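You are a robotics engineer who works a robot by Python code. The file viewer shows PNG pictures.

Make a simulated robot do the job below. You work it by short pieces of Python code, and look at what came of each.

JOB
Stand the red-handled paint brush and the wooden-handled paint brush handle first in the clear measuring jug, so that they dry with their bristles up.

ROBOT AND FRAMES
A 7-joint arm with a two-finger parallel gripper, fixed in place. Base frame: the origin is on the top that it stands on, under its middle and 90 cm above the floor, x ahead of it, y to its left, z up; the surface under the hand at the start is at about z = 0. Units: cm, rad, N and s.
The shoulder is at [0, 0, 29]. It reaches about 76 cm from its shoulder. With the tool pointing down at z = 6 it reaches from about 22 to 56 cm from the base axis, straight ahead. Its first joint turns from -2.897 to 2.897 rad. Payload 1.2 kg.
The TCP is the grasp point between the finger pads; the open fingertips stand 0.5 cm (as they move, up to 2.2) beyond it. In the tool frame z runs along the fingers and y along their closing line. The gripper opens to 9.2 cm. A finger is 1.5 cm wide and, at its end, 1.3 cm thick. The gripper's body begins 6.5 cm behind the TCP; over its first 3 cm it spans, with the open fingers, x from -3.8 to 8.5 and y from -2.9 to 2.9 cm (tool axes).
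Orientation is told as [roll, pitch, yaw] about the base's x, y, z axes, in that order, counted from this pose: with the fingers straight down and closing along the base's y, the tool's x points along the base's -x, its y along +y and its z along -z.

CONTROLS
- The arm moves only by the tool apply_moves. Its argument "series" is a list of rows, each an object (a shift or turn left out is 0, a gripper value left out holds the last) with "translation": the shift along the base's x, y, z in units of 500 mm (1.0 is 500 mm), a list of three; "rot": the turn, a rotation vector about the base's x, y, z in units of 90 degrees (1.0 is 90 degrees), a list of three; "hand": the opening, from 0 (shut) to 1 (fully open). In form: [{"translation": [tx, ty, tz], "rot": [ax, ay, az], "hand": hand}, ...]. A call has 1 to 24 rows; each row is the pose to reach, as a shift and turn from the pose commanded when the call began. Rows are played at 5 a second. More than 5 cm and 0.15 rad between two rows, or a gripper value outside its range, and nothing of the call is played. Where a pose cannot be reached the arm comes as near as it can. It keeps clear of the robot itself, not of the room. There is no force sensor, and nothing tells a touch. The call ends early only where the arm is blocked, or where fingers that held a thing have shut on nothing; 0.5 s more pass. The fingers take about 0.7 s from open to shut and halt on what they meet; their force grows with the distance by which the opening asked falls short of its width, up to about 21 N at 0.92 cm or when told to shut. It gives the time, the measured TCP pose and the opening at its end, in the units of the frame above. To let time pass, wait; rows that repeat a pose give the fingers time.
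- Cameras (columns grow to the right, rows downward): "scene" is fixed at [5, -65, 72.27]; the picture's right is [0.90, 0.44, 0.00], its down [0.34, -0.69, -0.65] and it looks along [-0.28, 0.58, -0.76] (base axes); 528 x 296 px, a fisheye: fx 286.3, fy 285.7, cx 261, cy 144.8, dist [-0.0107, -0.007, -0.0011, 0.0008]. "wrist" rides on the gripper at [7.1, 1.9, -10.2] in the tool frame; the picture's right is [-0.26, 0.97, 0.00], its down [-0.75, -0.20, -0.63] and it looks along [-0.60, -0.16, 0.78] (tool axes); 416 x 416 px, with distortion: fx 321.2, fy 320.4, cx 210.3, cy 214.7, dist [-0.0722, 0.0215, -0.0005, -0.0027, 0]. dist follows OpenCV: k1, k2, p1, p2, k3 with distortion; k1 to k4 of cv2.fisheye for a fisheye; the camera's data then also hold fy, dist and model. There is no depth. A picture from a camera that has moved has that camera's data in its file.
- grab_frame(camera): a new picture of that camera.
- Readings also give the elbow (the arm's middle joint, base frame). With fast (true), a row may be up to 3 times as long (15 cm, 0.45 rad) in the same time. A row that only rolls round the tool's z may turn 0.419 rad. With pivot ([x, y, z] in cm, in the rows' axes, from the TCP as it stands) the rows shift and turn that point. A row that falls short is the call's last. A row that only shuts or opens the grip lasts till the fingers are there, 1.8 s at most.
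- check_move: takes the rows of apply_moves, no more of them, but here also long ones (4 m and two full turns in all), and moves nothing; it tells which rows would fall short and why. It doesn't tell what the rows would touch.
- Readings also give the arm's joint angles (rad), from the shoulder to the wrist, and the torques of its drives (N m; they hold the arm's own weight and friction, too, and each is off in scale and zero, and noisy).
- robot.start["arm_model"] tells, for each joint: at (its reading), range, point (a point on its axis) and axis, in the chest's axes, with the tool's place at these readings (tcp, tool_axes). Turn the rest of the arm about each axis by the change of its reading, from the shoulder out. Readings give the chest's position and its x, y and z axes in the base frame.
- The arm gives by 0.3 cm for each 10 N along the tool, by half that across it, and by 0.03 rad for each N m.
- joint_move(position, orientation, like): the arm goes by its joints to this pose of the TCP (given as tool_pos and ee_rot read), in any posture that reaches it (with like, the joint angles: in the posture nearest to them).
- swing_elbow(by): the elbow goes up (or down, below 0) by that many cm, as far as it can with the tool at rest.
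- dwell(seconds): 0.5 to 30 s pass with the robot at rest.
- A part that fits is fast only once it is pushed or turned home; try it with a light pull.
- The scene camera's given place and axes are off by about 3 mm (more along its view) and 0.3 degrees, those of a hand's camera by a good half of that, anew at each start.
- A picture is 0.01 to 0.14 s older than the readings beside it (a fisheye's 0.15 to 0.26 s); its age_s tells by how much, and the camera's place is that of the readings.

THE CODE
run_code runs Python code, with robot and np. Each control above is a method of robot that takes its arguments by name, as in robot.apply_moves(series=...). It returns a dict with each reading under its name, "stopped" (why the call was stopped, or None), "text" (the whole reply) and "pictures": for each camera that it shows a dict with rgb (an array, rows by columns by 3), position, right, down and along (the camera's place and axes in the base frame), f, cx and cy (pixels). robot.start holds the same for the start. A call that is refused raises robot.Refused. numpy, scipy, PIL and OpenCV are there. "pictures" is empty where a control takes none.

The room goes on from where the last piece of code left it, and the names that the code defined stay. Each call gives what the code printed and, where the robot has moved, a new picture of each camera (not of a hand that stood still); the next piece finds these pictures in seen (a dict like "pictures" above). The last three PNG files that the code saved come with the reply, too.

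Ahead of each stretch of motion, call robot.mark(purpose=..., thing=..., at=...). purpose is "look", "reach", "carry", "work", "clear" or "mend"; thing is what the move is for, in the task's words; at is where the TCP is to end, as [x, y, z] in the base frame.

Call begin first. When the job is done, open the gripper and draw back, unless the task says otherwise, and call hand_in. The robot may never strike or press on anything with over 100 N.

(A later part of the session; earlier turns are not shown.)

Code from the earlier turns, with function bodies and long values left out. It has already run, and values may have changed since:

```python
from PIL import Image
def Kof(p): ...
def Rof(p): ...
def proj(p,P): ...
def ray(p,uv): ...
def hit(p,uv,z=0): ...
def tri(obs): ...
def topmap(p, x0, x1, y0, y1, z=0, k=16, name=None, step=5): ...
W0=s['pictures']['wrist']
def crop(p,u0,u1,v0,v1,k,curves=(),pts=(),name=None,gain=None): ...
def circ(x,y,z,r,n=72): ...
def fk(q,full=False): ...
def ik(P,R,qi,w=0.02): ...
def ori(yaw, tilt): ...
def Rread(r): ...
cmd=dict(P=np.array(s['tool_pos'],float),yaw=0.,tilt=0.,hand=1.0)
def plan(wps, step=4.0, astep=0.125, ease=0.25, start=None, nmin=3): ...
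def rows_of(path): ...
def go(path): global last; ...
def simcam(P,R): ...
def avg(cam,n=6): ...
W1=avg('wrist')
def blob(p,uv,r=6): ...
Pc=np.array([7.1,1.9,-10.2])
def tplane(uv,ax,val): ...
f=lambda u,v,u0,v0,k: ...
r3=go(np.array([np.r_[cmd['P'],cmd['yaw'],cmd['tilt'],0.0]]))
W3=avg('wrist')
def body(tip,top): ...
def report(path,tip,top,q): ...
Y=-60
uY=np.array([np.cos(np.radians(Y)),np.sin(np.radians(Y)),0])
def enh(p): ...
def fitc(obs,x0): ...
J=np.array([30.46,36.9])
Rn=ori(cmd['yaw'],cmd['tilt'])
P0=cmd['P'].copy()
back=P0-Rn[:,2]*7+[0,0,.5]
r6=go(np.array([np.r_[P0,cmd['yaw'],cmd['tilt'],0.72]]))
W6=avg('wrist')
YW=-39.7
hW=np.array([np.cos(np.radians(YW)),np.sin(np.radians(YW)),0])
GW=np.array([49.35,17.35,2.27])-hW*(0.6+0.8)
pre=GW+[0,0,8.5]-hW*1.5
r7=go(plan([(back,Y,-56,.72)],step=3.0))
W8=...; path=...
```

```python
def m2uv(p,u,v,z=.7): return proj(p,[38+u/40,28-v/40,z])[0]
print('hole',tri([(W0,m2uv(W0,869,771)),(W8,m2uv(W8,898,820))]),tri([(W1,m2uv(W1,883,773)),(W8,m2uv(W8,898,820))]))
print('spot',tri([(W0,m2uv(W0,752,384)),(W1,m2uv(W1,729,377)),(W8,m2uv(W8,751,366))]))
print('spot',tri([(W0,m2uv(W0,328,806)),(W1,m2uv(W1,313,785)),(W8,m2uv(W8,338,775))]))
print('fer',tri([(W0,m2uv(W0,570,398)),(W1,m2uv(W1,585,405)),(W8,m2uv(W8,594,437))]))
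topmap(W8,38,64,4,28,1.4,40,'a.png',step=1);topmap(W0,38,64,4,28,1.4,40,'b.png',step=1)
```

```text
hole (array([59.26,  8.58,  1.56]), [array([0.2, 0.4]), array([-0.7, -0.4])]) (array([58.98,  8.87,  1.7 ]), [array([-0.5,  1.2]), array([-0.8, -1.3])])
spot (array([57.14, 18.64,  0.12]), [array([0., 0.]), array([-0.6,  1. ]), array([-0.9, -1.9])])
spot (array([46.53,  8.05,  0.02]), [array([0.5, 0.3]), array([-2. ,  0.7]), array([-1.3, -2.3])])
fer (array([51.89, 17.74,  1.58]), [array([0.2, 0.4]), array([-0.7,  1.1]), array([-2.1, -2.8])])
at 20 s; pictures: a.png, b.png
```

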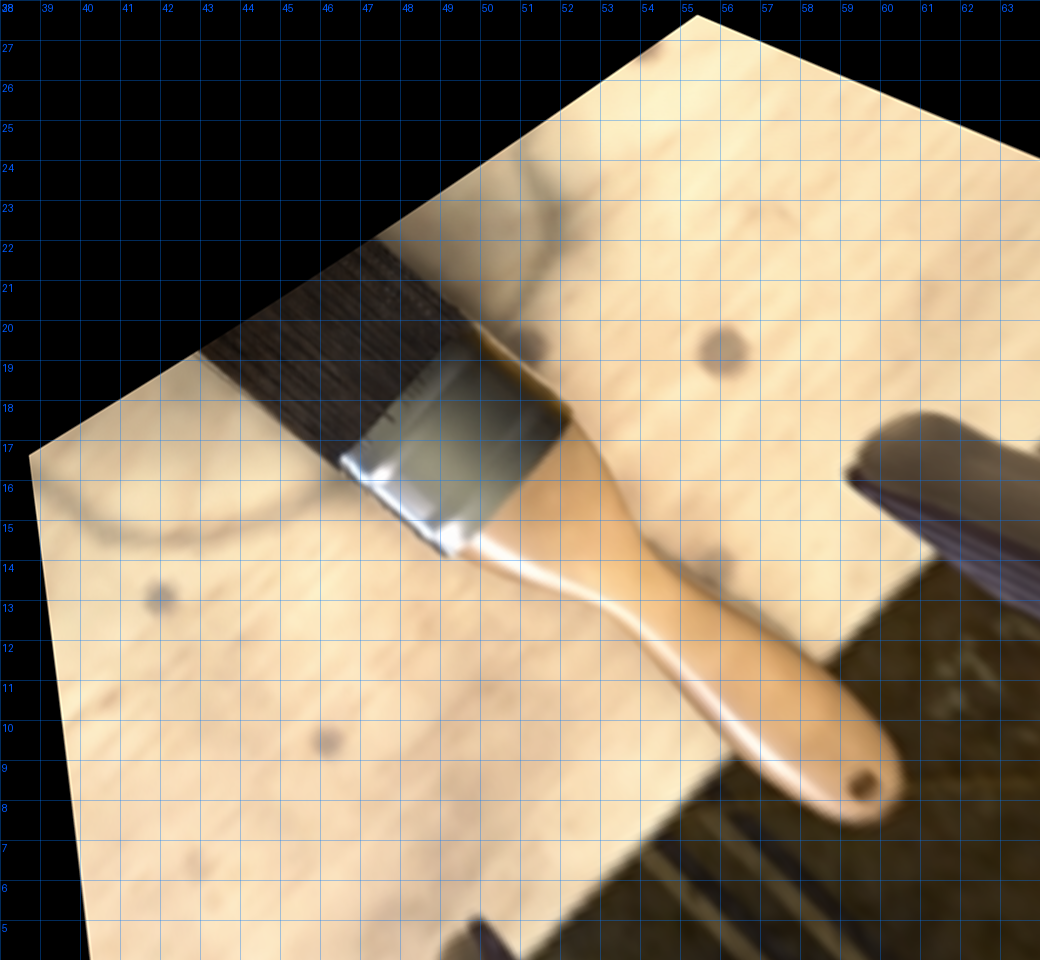

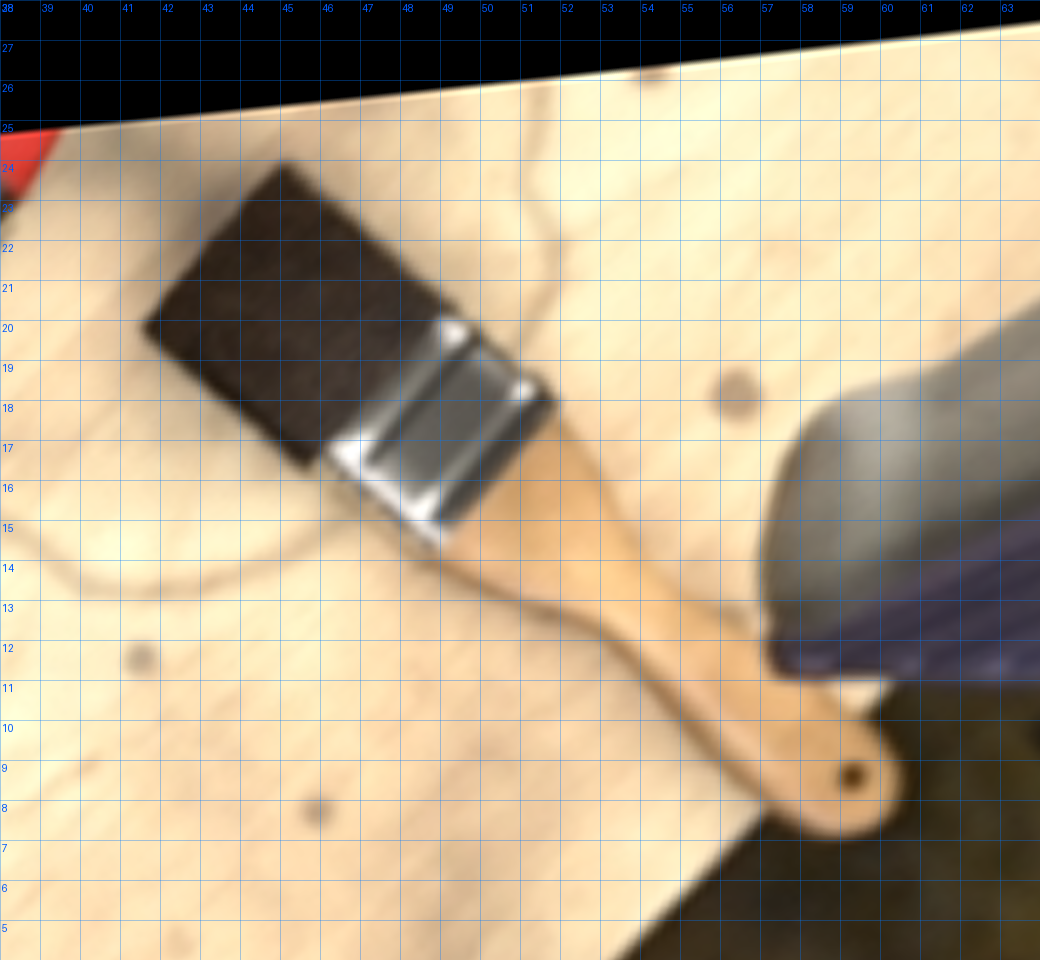

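```python
YW=-40.5;hW=np.array([np.cos(np.radians(YW)),np.sin(np.radians(YW)),0])
GW=np.array([49.28,17.18,2.3])-hW*(0.6+0.75)
robot.mark(purpose='reach',thing='wooden-handled paint brush',at=GW.tolist())
r9=go(plan([(GW,YW,28,.77)],step=2.6,ease=.4));W9=avg('wrist')
topmap(W9,38,64,4,28,0.85,40,'a.png',step=1)
```

```text
time: 21.3
tool_pos: [48.31, 18.02, 2.25]
ee_rot: [0.002, -0.489, -0.71]
opening: 6.91
joint angles: [-0.485, 1.208, 0.22, 1.192, 0.752, 0.438, 0.817]
joint torques: [0.46, -10.28, 0.11, -2.82, 0.25, -0.33, 0.02]
elbow: [24.73, 13.66, 36.36]
joints allow a turn about the tool's z of: [2.618, -5.411]
chest position: [0.01, -0.07, 28.96]
chest axes: [[1.0, 0.0, 0.0], [0.0, 1.0, 0.0], [0.0, 0.0, 1.0]]
stopped None err [ 0.06 -0.04 -0.05] [ 0.07 -0.08 -0.13]
at 21 s; pictures: scene, wrist, a.png
```

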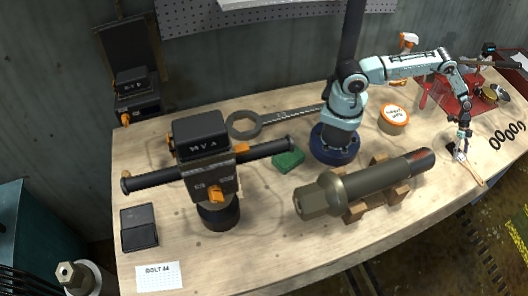

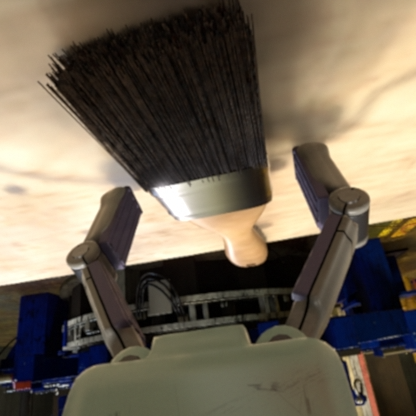

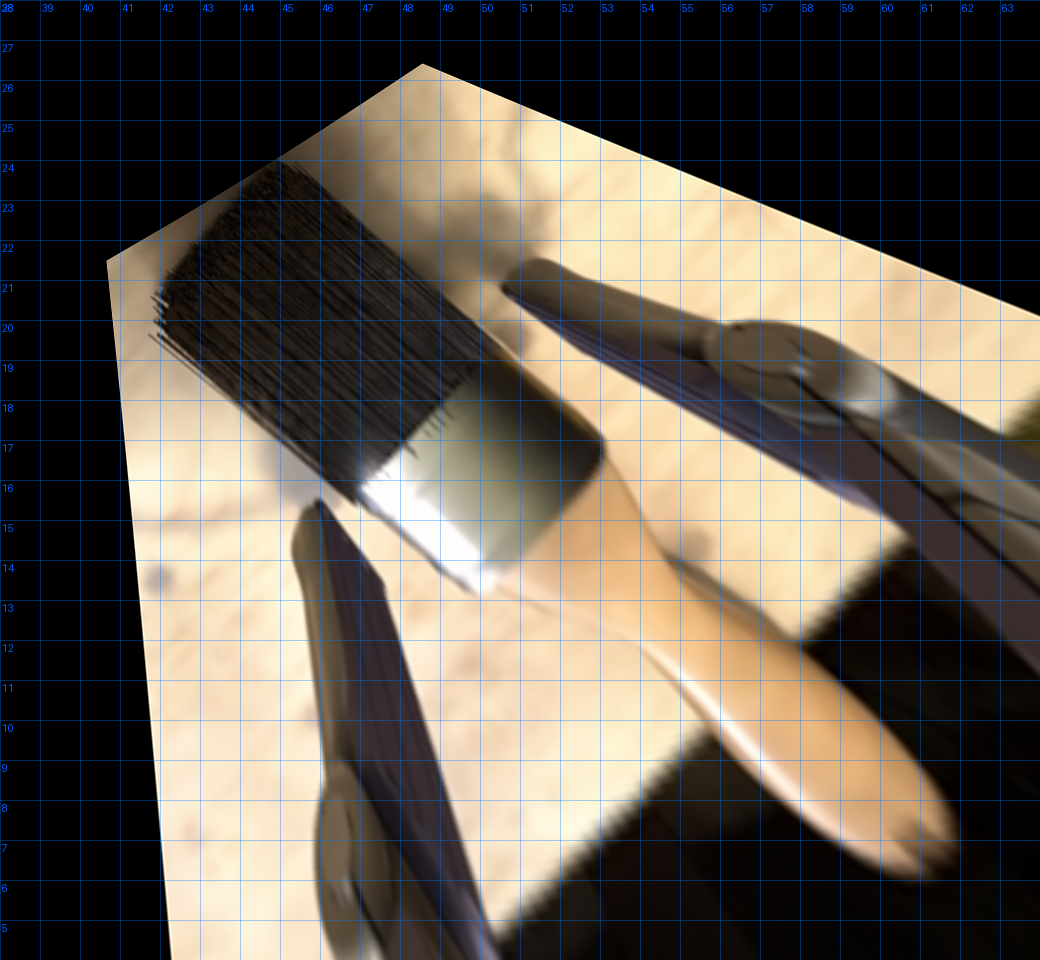

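```python
r10=go(np.array([np.r_[cmd['P'],cmd['yaw'],cmd['tilt'],0.0]]));W10=avg('wrist')
RW=ori(YW,28);Gt=cmd['P']+[.03,-.02,-.04]
tipW=RW.T@(np.array([60.15,7.85,0.85])-Gt);topW=RW.T@(np.array([43.4,22.1,0.85])-Gt);print(tipW,topW)
P0=cmd['P'].copy()
Rp=ori(Y,-64)
A=np.array([J[0],J[1],17.5])+1.3*uY-Rp@tipW;print(A)
path=plan([(P0+[0,0,4],YW,28,0),(np.array([45.8,20.3,18.5]),-46,3,0),(np.array([38.8,27.3,30]),-54,-32,0),(A,Y,-64,0)],astep=.125,ease=.22)
print(len(path));report(path,tipW,topW,np.array(r10['joint angles']))
print(robot.check_move(series=rows_of(path))['text'])
```

```text
time: 22.5
tool_pos: [48.28, 18.0, 2.27]
ee_rot: [0.001, -0.489, -0.71]
opening: 5.1
joint angles: [-0.487, 1.206, 0.22, 1.196, 0.754, 0.436, 0.817]
joint torques: [-0.09, -9.02, 0.21, -2.8, 0.06, -0.14, -0.02]
elbow: [24.73, 13.66, 36.36]
joints allow a turn about the tool's z of: [2.618, -5.411]
chest position: [0.01, -0.07, 28.96]
chest axes: [[1.0, 0.0, 0.0], [0.0, 1.0, 0.0], [0.0, 0.0, 1.0]]
stopped None err [ 0.03 -0.06 -0.03] [ 0.03 -0.05 -0.15]
[-13.15  -0.04   8.59] [ 6.27 -0.08 -1.74]
[32.12 34.1  33.08]
18
[ 48.25  18.06   3.48 -40.5   28.  ] tip [60.12  7.87  2.07] jug 5.1 handle 3.9 minz 1.2 [-0.48  1.17  0.22  1.21  0.76  0.45  0.81] 0.0
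[ 48.25  18.06   5.46 -40.5   28.  ] tip [60.12  7.87  4.05] jug 5.1 handle 3.9 minz 3.2 [-0.48  1.13  0.22  1.23  0.77  0.48  0.79] 0.0
[ 48.17  18.13   8.23 -40.71  27.02] tip [59.98  7.92  6.56] jug 5.2 handle 4.1 minz 6.0 [-0.48  1.06  0.23  1.24  0.78  0.54  0.77] 0.0
[ 47.7   18.56  11.59 -41.91  21.55] tip [59.12  8.26  8.43] jug 7.1 handle 5.8 minz 8.4 [-0.45  0.99  0.25  1.21  0.77  0.68  0.73] 0.0
[ 47.06  19.14  14.33 -43.42  14.67] tip [57.85  8.87  9.35] jug 9.1 handle 8.3 minz 9.3 [-0.41  0.94  0.28  1.15  0.75  0.84  0.7 ] 0.0
[ 46.36  19.78  16.74 -44.93   7.79] tip [56.38  9.73 10.02] jug 11.7 handle 10.5 minz 10.0 [-0.38  0.92  0.31  1.09  0.74  1.    0.69] 0.0
[ 45.51  20.57  19.33 -46.47   0.92] tip [54.63 10.91 10.96] jug 12.2 handle 11.3 minz 11.0 [-0.35  0.9   0.33  1.01  0.73  1.15  0.69] 0.0
[ 44.37  21.69  22.09 -48.06  -5.95] tip [52.48 12.6  12.18] jug 13.6 handle 13.0 minz 12.2 [-0.32  0.88  0.37  0.95  0.72  1.3   0.71] 0.0
[ 42.99  23.06  24.73 -49.68 -12.8 ] tip [50.03 14.71 13.44] jug 14.7 handle 13.6 minz 13.4 [-0.3   0.87  0.43  0.89  0.72  1.42  0.74] 0.0
[ 41.49  24.58  27.08 -51.28 -19.66] tip [47.4  17.15 14.57] jug 14.7 handle 14.0 minz 14.6 [-0.26  0.86  0.53  0.85  0.75  1.49  0.77] 0.0
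[ 39.96  26.13  28.96 -52.84 -26.53] tip [44.72 19.79 15.4 ] jug 14.1 handle 13.7 minz 15.4 [-0.21  0.86  0.68  0.85  0.81  1.52  0.79] 0.0
[ 38.51  27.59  30.21 -54.29 -33.42] tip [42.12 22.5  15.8 ] jug 11.9 handle 11.7 minz 15.8 [-0.13  0.89  0.88  0.87  0.9   1.49  0.8 ] 0.0
[ 37.09  29.03  31.19 -55.68 -40.33] tip [39.57 25.32 16.14] jug 9.0 handle 9.0 minz 16.1 [-0.04  0.94  1.13  0.91  1.    1.41  0.81] 0.0
[ 35.65  30.49  32.05 -57.01 -47.25] tip [37.05 28.27 16.57] jug 5.5 handle 6.0 minz 16.6 [0.05 1.02 1.41 0.99 1.05 1.27 0.88] 0.0
[ 34.34  31.83  32.65 -58.17 -53.53] tip [34.78 31.04 16.97] jug 3.1 handle 4.1 minz 17.0 [0.12 1.13 1.64 1.1  1.04 1.13 0.98] 0.0
[ 33.31  32.89  32.95 -59.04 -58.42] tip [33.05 33.24 17.25] jug 3.0 handle 3.7 minz 17.3 [0.16 1.23 1.78 1.18 1.02 1.03 1.07] 0.0
[ 32.57  33.64  33.06 -59.65 -61.91] tip [31.83 34.82 17.42] jug 3.1 handle 4.0 minz 17.4 [0.17 1.3  1.86 1.25 0.99 0.96 1.12] 0.0
[ 32.12  34.1   33.08 -60.   -64.  ] tip [31.11 35.77 17.5 ] jug 3.2 handle 4.4 minz 17.5 [0.18 1.35 1.9  1.29 0.97 0.92 1.16] 0.0
every row is in reach
at 23 s; pictures: scene, wrist
```

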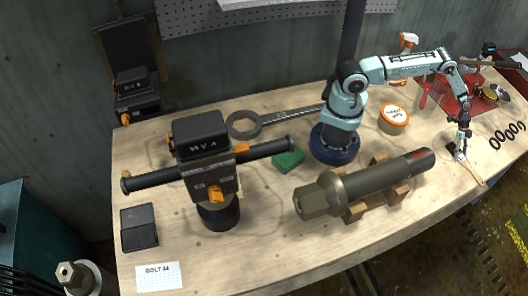

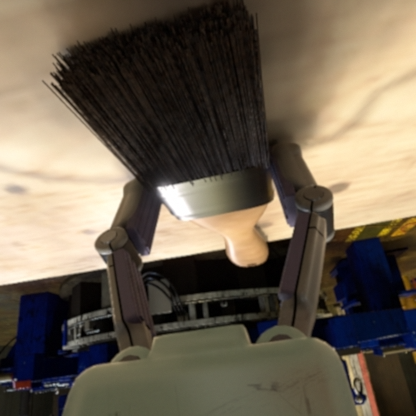

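```python
B=np.array([J[0],J[1],0.52])+1.6*uY-ori(Y,-68)@tipW;print(B)
robot.mark(purpose='carry',thing='wooden-handled paint brush',at=B.tolist())
r11=go(path);W11=avg('wrist');S11=avg('scene')
Rn=ori(cmd['yaw'],cmd['tilt'])
crop(W11,0,416,0,416,3,[circ(*J,.4,4.6),circ(*J,14.3,5.8)],pts=[cmd['P']+Rn@tipW],name='a.png')
path=plan([(B,Y,-68,0)],step=2.6,ease=.4)
report(path,tipW,topW,np.array(r11['joint angles']));print(robot.check_move(series=rows_of(path))['text'])
print(fk(ik(B,ori(Y,-68),np.array(r11['joint angles']))[0],True)[2])
```

```text
[32.81 32.9  15.93]
time: 24.7
tool_pos: [44.55, 21.35, 21.47]
ee_rot: [-0.001, 0.076, -0.83]
opening: 0.0
joint angles: [-0.33, 0.885, 0.354, 0.963, 0.717, 1.271, 0.698]
joint torques: [0.32, -10.32, 0.62, -4.15, -0.18, 0.15, -0.03]
elbow: [22.77, 8.98, 44.99]
joints allow a turn about the tool's z of: [2.967, -5.585]
chest position: [0.01, -0.07, 28.96]
chest axes: [[1.0, 0.0, 0.0], [0.0, 1.0, 0.0], [0.0, 0.0, 1.0]]
stopped in row 8: the held thing left the tool; the commanded pose is now the measured one
stopped stopped in row 8: the held thing left the tool; the commanded pose is now the measured one err [ 12.43 -12.75 -11.61] [-48.24 -35.27  11.33]
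[ 32.15  34.05  32.32 -60.   -64.18] tip [31.12 35.76 16.75] jug 2.4 handle 3.8 minz 16.7 [0.25 1.24 1.66 1.38 0.51 1.   1.44] 0.0
[ 32.2   33.96  31.06 -60.   -64.47] tip [31.13 35.74 15.5 ] jug 1.2 handle 3.0 minz 15.5 [0.26 1.27 1.65 1.4  0.5  0.98 1.42] 0.0
[ 32.27  33.84  29.3  -60.   -64.88] tip [31.14 35.72 13.75] jug 0.0 handle 2.6 minz 13.7 [0.27 1.3  1.63 1.42 0.49 0.96 1.4 ] 0.0
[ 32.37  33.68  27.03 -60.   -65.41] tip [31.16 35.68 11.5 ] jug 0.0 handle 2.6 minz 11.5 [0.28 1.34 1.59 1.45 0.47 0.93 1.36] 0.0
[ 32.47  33.5   24.5  -60.   -66.  ] tip [31.18 35.65  9.  ] jug 0.0 handle 2.5 minz 9.0 [0.29 1.39 1.56 1.47 0.45 0.9  1.32] 0.0
[ 32.57  33.33  21.98 -60.   -66.59] tip [31.21 35.61  6.5 ] jug 0.0 handle 2.4 minz 6.5 [0.29 1.43 1.51 1.47 0.43 0.88 1.28] 0.0
[ 32.66  33.17  19.71 -60.   -67.12] tip [31.23 35.57  4.26] jug 0.0 handle 1.2 minz 4.3 [0.29 1.47 1.47 1.47 0.42 0.87 1.24] 0.0
[ 32.73  33.04  17.94 -60.   -67.53] tip [31.24 35.55  2.51] jug 0.0 handle 1.1 minz 2.5 [0.29 1.51 1.44 1.47 0.4  0.87 1.21] 0.0
[ 32.78  32.96  16.68 -60.   -67.82] tip [31.25 35.53  1.27] jug 0.0 handle 1.0 minz 1.3 [0.29 1.53 1.42 1.46 0.39 0.86 1.18] 0.0
[ 32.81  32.9   15.93 -60.   -68.  ] tip [31.26 35.51  0.52] jug 0.0 handle 0.2 minz 0.5 [0.29 1.54 1.41 1.45 0.39 0.86 1.17] 0.0
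every row is in reach
[[ 0.    0.   19.  ]
 [ 0.    0.   29.  ]
 [ 8.33 -2.36 29.89]
 [28.63 -5.12 31.12]
 [39.81 12.76 25.59]
 [41.9  17.17 23.28]
 [38.65 22.79 20.65]]
at 25 s; pictures: scene, wrist, a.png
```

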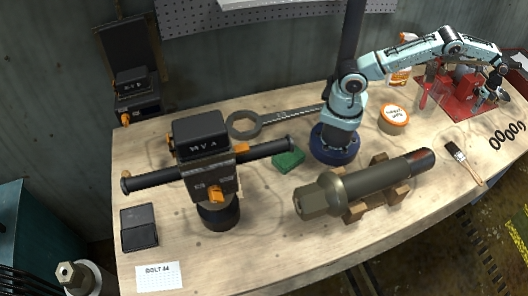

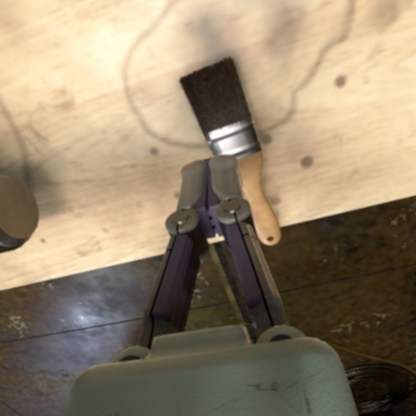

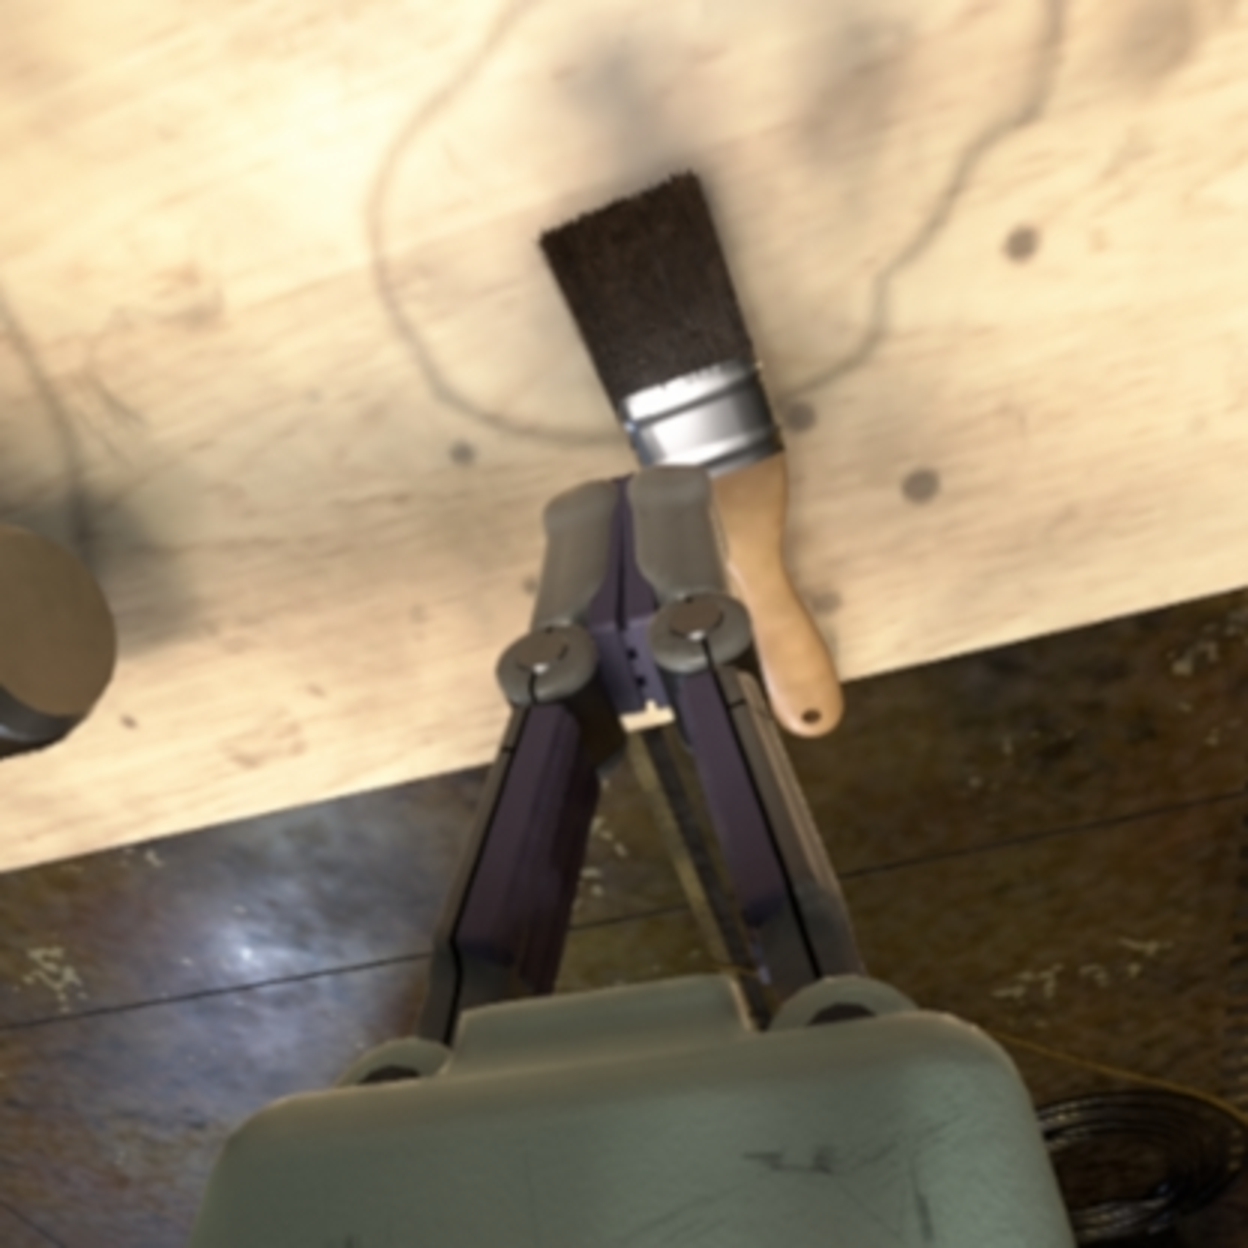

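```python
e=r11['ee_rot'];cmd.update(P=np.array(r11['tool_pos']),yaw=np.degrees(e[2]),tilt=-np.degrees(e[1]),hand=0.)
print(cmd,fk(np.array(r11['joint angles']))[0],W11['position']-Rread(r11)@Pc)
for r_,W_ in ((r3,W3),(r10,W10)): print(r_['tool_pos'],fk(np.array(r_['joint angles']))[0],W_['position']-Rread(r_)@Pc)
topmap(W11,38,64,4,28,1.2,40,'a.png',step=1)
def gam(p,g=.6):
    o=dict(p);o['rgb']=(255*(p['rgb']/255.)**g).astype(np.uint8);return o
I=Image.new('RGB',(1300,1300));I.paste(crop(gam(W3),85,345,125,255,5),(0,0));I.paste(crop(gam(W10),85,345,125,255,5),(0,650));I.save('b.png')
# bench height from a spot seen at the grasp pose
o=[(W9,blob(W9,(14,189),8)),(W11,blob(W11,(153.5,150.5),6)),(W8,blob(W8,(56,85),8))]
print([hit(p,uv) for p,uv in o],tri(o))
```

```text
{'P': array([44.55, 21.35, 21.47]), 'yaw': np.float64(-47.55549699585833), 'tilt': np.float64(-4.354479242994256), 'hand': 0.0} [44.57 21.39 21.48] [44.61 21.4  21.54]
[34.81, 22.8, 2.18] [34.9  22.85  2.25] [34.79 22.82  2.23]
[48.28, 18.0, 2.27] [48.23 18.08  2.25] [48.22 17.99  2.26]
[array([[42.09, 11.92, -0.  ]]), array([[42.09, 11.83,  0.  ]]), array([[42.18, 11.74,  0.  ]])] (array([42.12, 11.79, -0.04]), [array([0.6, 0.8]), array([0.1, 0.3]), array([-0.7, -1.2])])
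at 25 s; pictures: a.png, b.png
```

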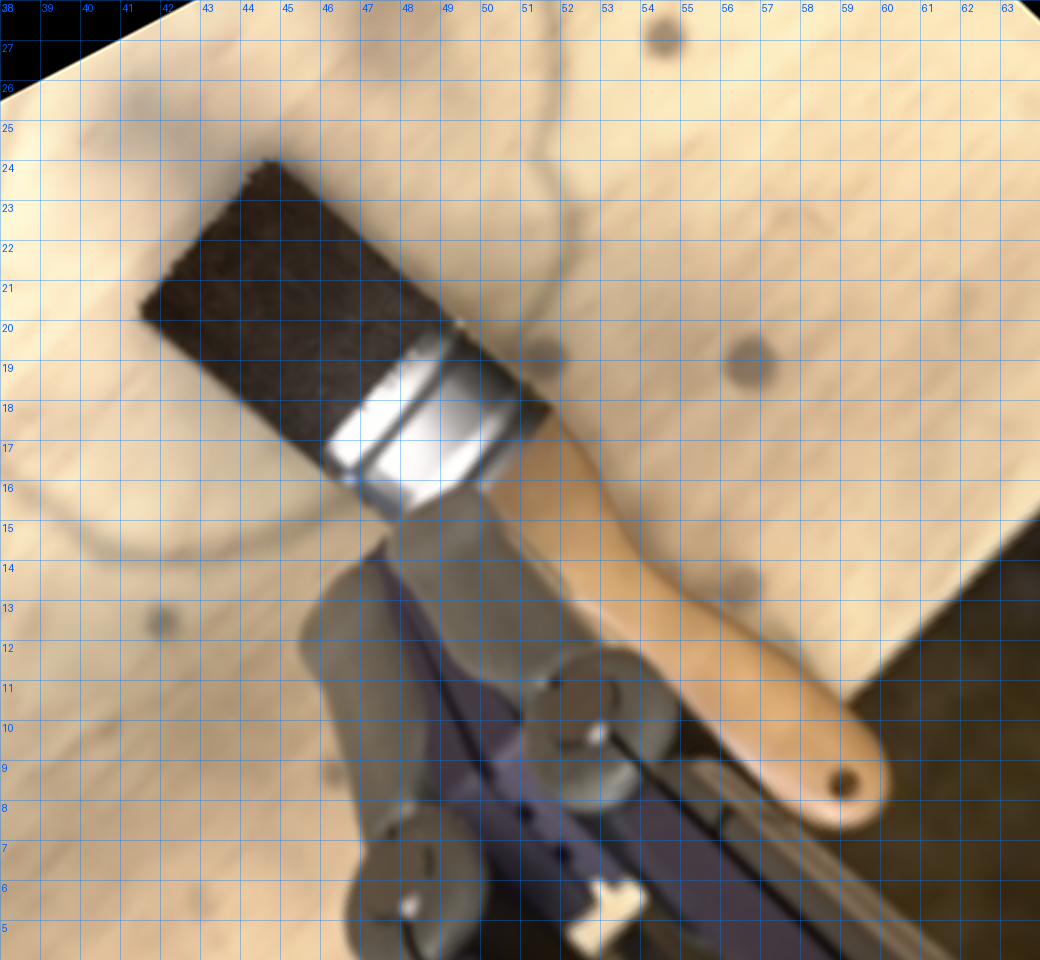

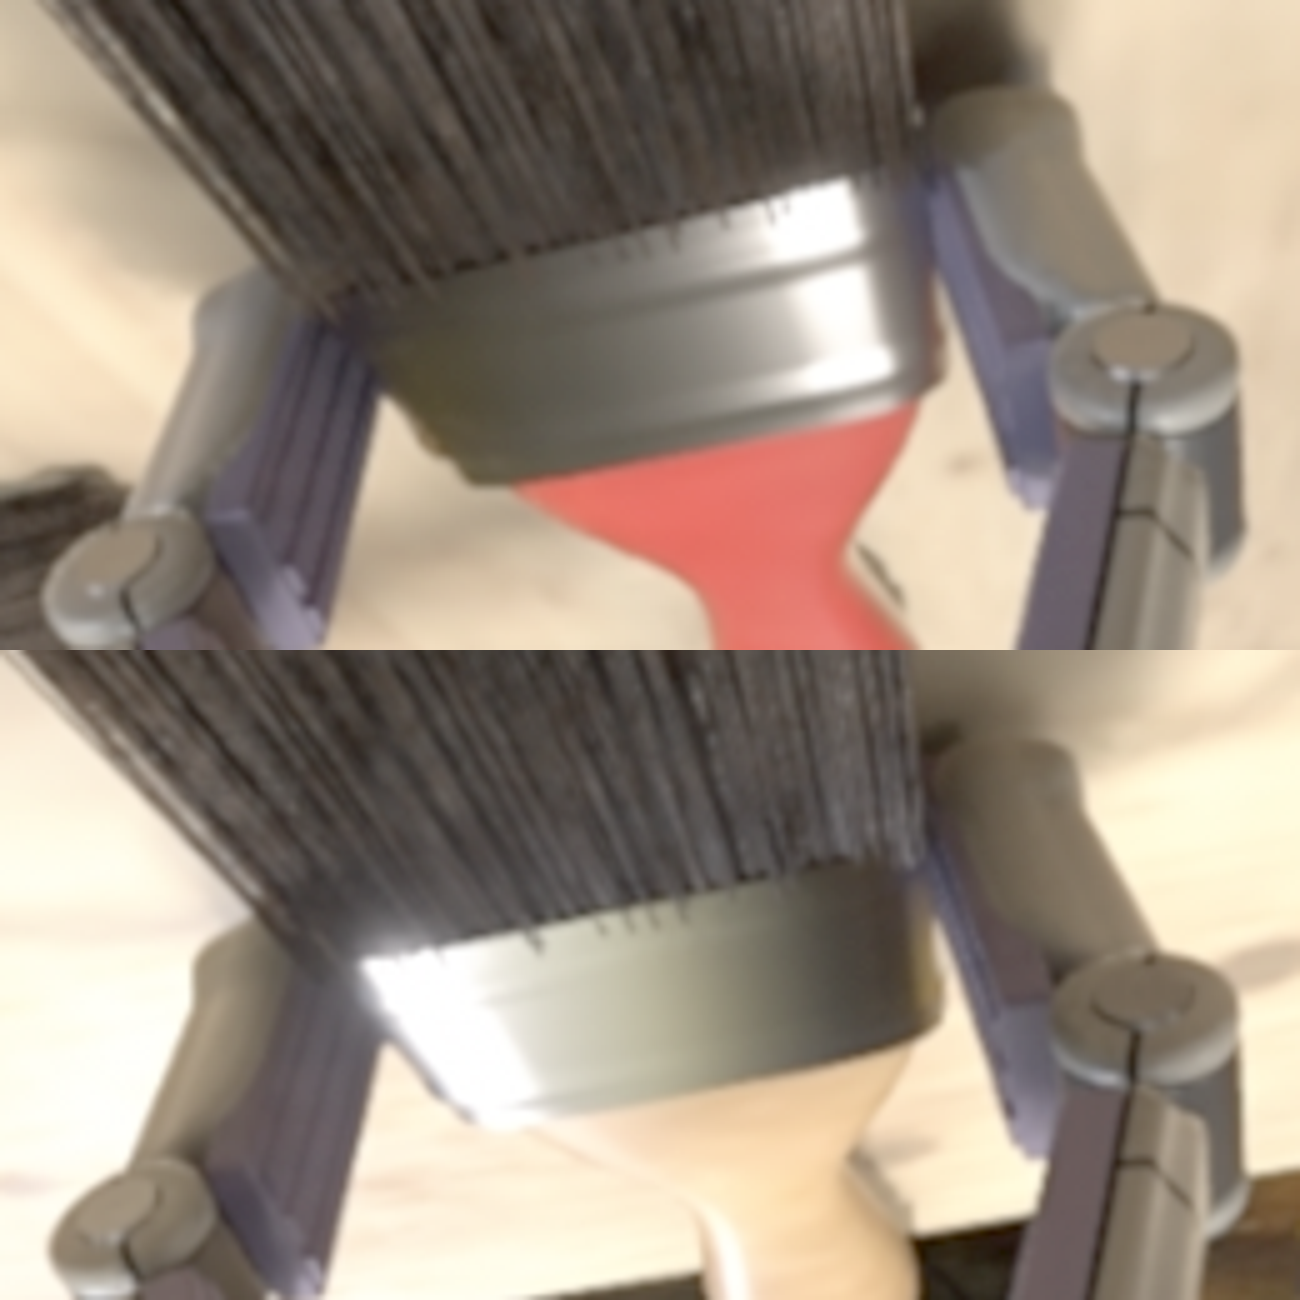

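```python
cmd['P']=np.array([44.58,21.38,21.5])
YW=-40.6;hW=np.array([np.cos(np.radians(YW)),np.sin(np.radians(YW)),0])
GW=np.array([48.9,17.2,2.03])-hW*(0.4+0.5)
robot.mark(purpose='mend',thing='wooden-handled paint brush',at=GW.tolist())
path=plan([(GW+[0,0,6]-hW*1.2,YW,21,.77),(GW,YW,22,.77)],step=3.0,ease=.35)
path[:,5]=.77
r12=go(path);W12=avg('wrist')
print(GW,r12['tool_pos'],fk(np.array(r12['joint angles']))[0],W12['position']-Rread(r12)@Pc)
topmap(W12,38,64,4,28,0.85,40,'a.png',step=1)
```

```text
time: 27.1
tool_pos: [48.18, 17.79, 2.02]
ee_rot: [-0.001, -0.38, -0.707]
opening: 7.08
joint angles: [-0.426, 1.199, 0.248, 1.175, 0.686, 0.513, 0.782]
joint torques: [0.42, -10.34, 0.2, -3.56, 0.14, -0.25, -0.02]
elbow: [25.28, 12.3, 36.85]
joints allow a turn about the tool's z of: [2.793, -5.236]
chest position: [0.01, -0.07, 28.96]
chest axes: [[1.0, 0.0, 0.0], [0.0, 1.0, 0.0], [0.0, 0.0, 1.0]]
stopped None err [-0.04  0.   -0.01] [0.11 0.21 0.07]
[48.22 17.79  2.03] [48.18, 17.79, 2.02] [48.15 17.88  2.02] [48.24 17.82  2.17]
at 27 s; pictures: scene, wrist, a.png
```

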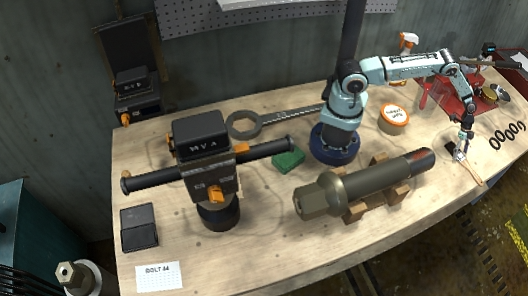

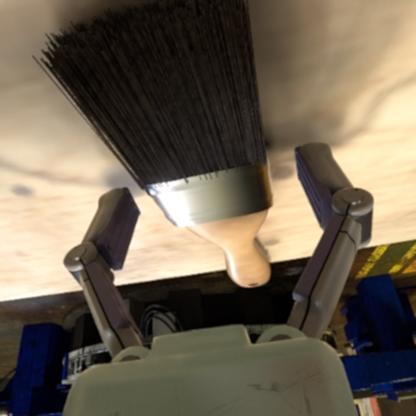

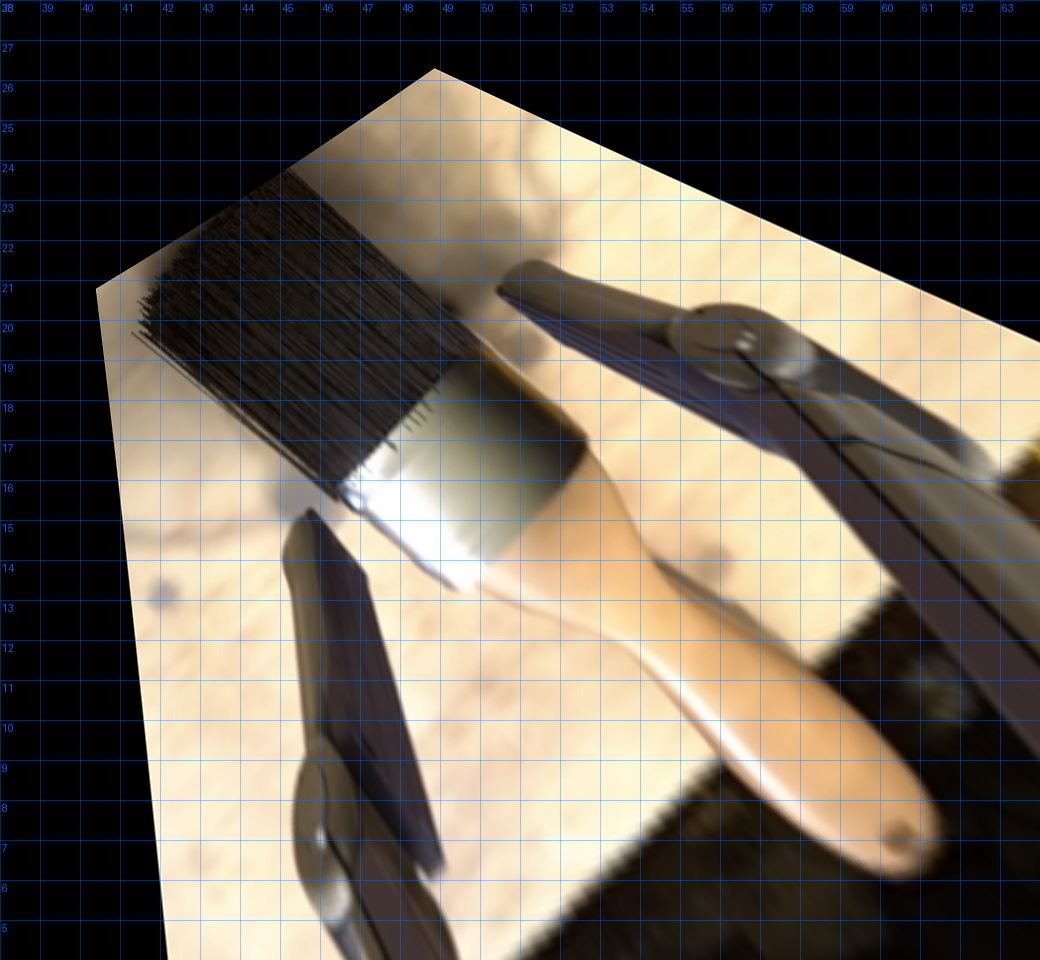

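```python
r13=go(np.array([np.r_[cmd['P'],cmd['yaw'],cmd['tilt'],0.0]]));W13=avg('wrist')
I=Image.new('RGB',(1300,1300));I.paste(crop(gam(W13),85,345,125,255,5),(0,0));I.paste(crop(gam(W10),85,345,125,255,5),(0,650));I.save('b.png')
RW=ori(YW,22);Gt=cmd['P']+[-.02,.02,.03]
print('hole',tri([(W11,blob(W11,(270,238),5)),(W12,blob(W12,(252,285),3))]))
tipW=RW.T@(np.array([59.75,7.9,0.85])-Gt);topW=RW.T@(np.array([43.1,22.15,0.85])-Gt);print(tipW,topW)
P0=cmd['P'].copy()
Rp=ori(Y,-66)
A=np.array([J[0],J[1],17.5])+1.3*uY-Rp@tipW;print(A)
path=plan([(P0+[0,0,4],YW,22,0),(np.array([45.5,20.6,19]),-47,-1,0),(np.array([38.3,27.8,30]),-55,-35,0),(A,Y,-66,0)],step=3.5,astep=.115,ease=.28)
print(len(path));report(path,tipW,topW,np.array(r13['joint angles']))
print(robot.check_move(series=rows_of(path))['text'])
```

```text
time: 28.3
tool_pos: [48.2, 17.8, 2.04]
ee_rot: [0.0, -0.38, -0.706]
opening: 5.12
joint angles: [-0.426, 1.197, 0.248, 1.175, 0.686, 0.513, 0.782]
joint torques: [0.19, -10.38, 0.11, -3.07, 0.19, -0.12, 0.0]
elbow: [25.32, 12.12, 37.04]
joints allow a turn about the tool's z of: [2.793, -5.236]
chest position: [0.01, -0.07, 28.96]
chest axes: [[1.0, 0.0, 0.0], [0.0, 1.0, 0.0], [0.0, 0.0, 1.0]]
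stopped None err [-0.02  0.01  0.01] [0.15 0.17 0.15]
hole (array([58.67,  8.81,  1.91]), [array([-0.2,  0.1]), array([ 0.4, -0.1])])
[-13.66  -0.     6.82] [ 6.66 -0.02 -1.39]
[31.45 35.19 32.75]
20
[ 48.22  17.79   2.98 -40.6   22.  ] tip [59.77  7.88  1.77] jug 6.0 handle 4.9 minz 0.7 [-0.42  1.17  0.25  1.19  0.69  0.52  0.78] 0.0
[ 48.22  17.79   4.43 -40.6   22.  ] tip [59.77  7.88  3.22] jug 6.0 handle 4.9 minz 2.2 [-0.42  1.14  0.25  1.2   0.7   0.54  0.77] 0.0
[ 48.21  17.79   6.37 -40.61  21.97] tip [59.76  7.88  5.16] jug 6.0 handle 4.9 minz 4.1 [-0.42  1.09  0.25  1.22  0.71  0.57  0.76] 0.0
[ 48.04  17.97   8.81 -41.08  20.32] tip [59.48  7.99  7.15] jug 6.9 handle 6.0 minz 6.6 [-0.42  1.04  0.26  1.22  0.72  0.64  0.74] 0.0
[ 47.57  18.46  11.67 -42.33  15.96] tip [58.67  8.35  8.87] jug 8.0 handle 6.8 minz 8.9 [-0.4   0.99  0.28  1.18  0.72  0.76  0.72] 0.0
[ 46.87  19.19  14.61 -44.09   9.72] tip [57.36  9.02 10.2 ] jug 10.3 handle 9.5 minz 10.2 [-0.37  0.95  0.3   1.12  0.71  0.92  0.7 ] 0.0
[ 46.1   19.98  17.22 -45.84   3.38] tip [55.87  9.91 11.21] jug 11.3 handle 10.2 minz 11.2 [-0.34  0.92  0.32  1.06  0.7   1.07  0.7 ] 0.0
[ 45.19  20.91  19.83 -47.51  -2.98] tip [54.16 11.12 12.31] jug 12.0 handle 11.2 minz 12.3 [-0.32  0.91  0.36  0.99  0.69  1.21  0.72] 0.0
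[ 44.03  22.07  22.46 -49.14  -9.36] tip [52.12 12.72 13.5 ] jug 13.3 handle 12.9 minz 13.5 [-0.29  0.89  0.41  0.93  0.69  1.33  0.74] 0.0
[ 42.68  23.4   24.9  -50.73 -15.74] tip [49.83 14.66 14.63] jug 14.3 handle 13.4 minz 14.6 [-0.26  0.88  0.49  0.89  0.71  1.43  0.78] 0.0
[ 41.23  24.84  27.05 -52.26 -22.14] tip [47.39 16.87 15.58] jug 14.4 handle 13.9 minz 15.6 [-0.22  0.87  0.6   0.87  0.75  1.48  0.81] 0.0
[ 39.74  26.33  28.79 -53.69 -28.56] tip [44.91 19.29 16.27] jug 14.4 handle 14.1 minz 16.3 [-0.16  0.87  0.76  0.88  0.81  1.49  0.83] 0.0
[ 38.3   27.8   30.   -55.   -35.01] tip [42.47 21.84 16.58] jug 12.5 handle 12.4 minz 16.6 [-0.08  0.9   0.96  0.91  0.88  1.45  0.85] 0.0
[ 36.89  29.27  30.87 -56.2  -41.48] tip [40.07 24.53 16.71] jug 9.9 handle 9.9 minz 16.7 [0.   0.95 1.2  0.97 0.95 1.36 0.89] 0.0
[ 35.49  30.77  31.64 -57.31 -47.87] tip [37.7  27.31 16.93] jug 6.7 handle 7.1 minz 16.9 [0.08 1.04 1.43 1.05 0.97 1.24 0.96] 0.0
[ 34.28  32.07  32.17 -58.2  -53.34] tip [35.69 29.8  17.15] jug 4.2 handle 5.0 minz 17.1 [0.13 1.13 1.61 1.13 0.96 1.13 1.04] 0.0
[ 33.27  33.18  32.5  -58.89 -57.9 ] tip [34.03 31.91 17.31] jug 3.0 handle 4.0 minz 17.3 [0.16 1.21 1.73 1.2  0.94 1.04 1.11] 0.0
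[ 32.46  34.07  32.67 -59.41 -61.53] tip [32.71 33.63 17.42] jug 3.1 handle 3.9 minz 17.4 [0.17 1.28 1.81 1.26 0.91 0.97 1.17] 0.0
[ 31.85  34.75  32.74 -59.77 -64.23] tip [31.74 34.92 17.47] jug 3.2 handle 4.1 minz 17.5 [0.18 1.34 1.86 1.3  0.89 0.92 1.2 ] 0.0
[ 31.45  35.19  32.75 -60.   -66.  ] tip [31.11 35.77 17.5 ] jug 3.2 handle 4.4 minz 17.5 [0.18 1.37 1.89 1.33 0.88 0.89 1.23] 0.0
every row is in reach
at 28 s; pictures: scene, wrist, b.png
```

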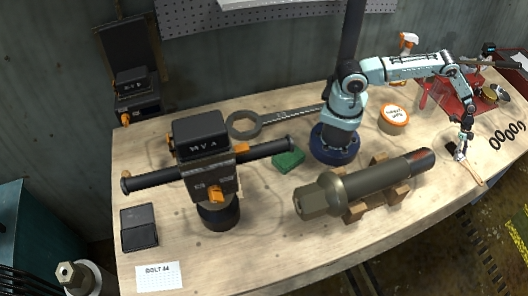

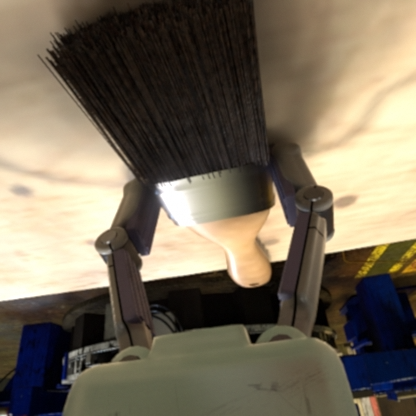

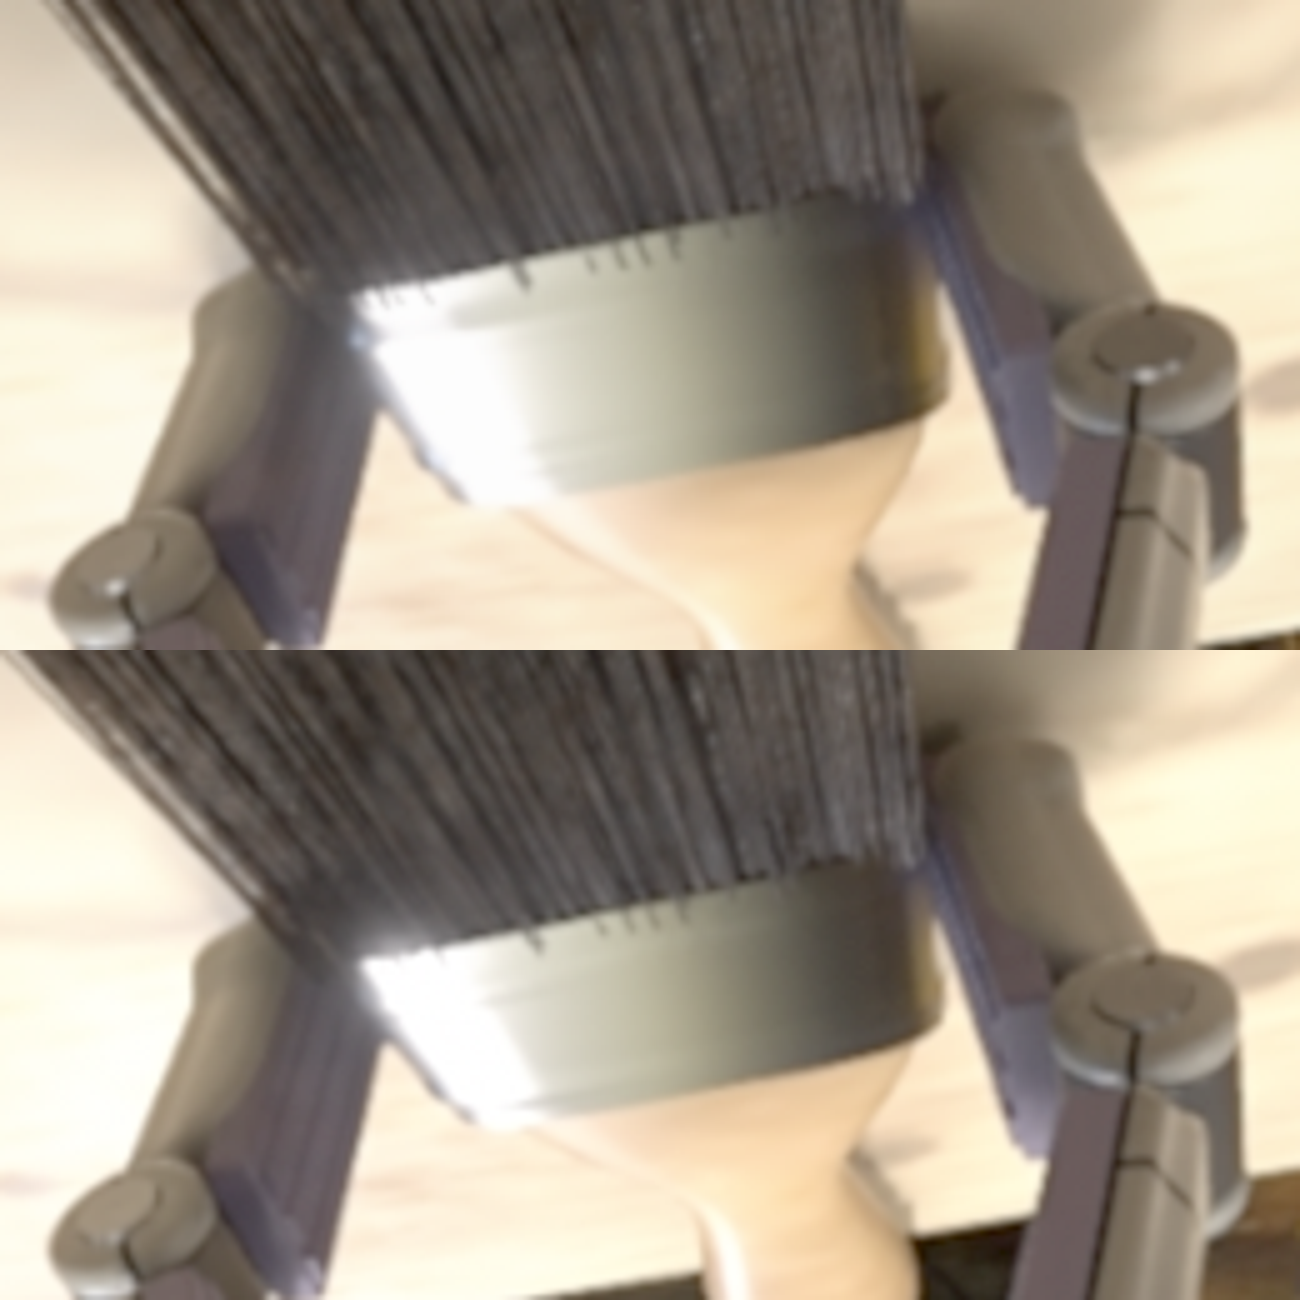

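```python
B=np.array([J[0],J[1],0.52])+1.5*uY-ori(Y,-72)@tipW;print(B)
robot.mark(purpose='carry',thing='wooden-handled paint brush',at=B.tolist())
r14=go(plan([(P0+[0,0,3],YW,22,0)],step=1.5));W14=avg('wrist')
I=Image.new('RGB',(1200,1300));I.paste(crop(gam(W13),70,370,135,297,4),(0,0));I.paste(crop(gam(W14),70,370,135,297,4),(0,650));I.save('b.png')
print(blob(W13,(253,285),3),blob(W14,(253,285),3))
```

```text
[32.35 33.64 15.62]
time: 29.5
tool_pos: [48.28, 17.77, 5.22]
ee_rot: [-0.002, -0.38, -0.706]
opening: 5.12
joint angles: [-0.422, 1.124, 0.25, 1.206, 0.702, 0.553, 0.764]
joint torques: [0.35, -11.49, 0.26, -3.3, 0.34, -0.21, -0.04]
elbow: [24.51, 11.87, 39.07]
joints allow a turn about the tool's z of: [2.793, -5.236]
chest position: [0.01, -0.07, 28.96]
chest axes: [[1.0, 0.0, 0.0], [0.0, 1.0, 0.0], [0.0, 0.0, 1.0]]
stopped None err [ 0.06 -0.02  0.19] [0.07 0.24 0.11]
[253.57 287.83] [253.64 287.81]
at 30 s; pictures: scene, wrist, b.png
```

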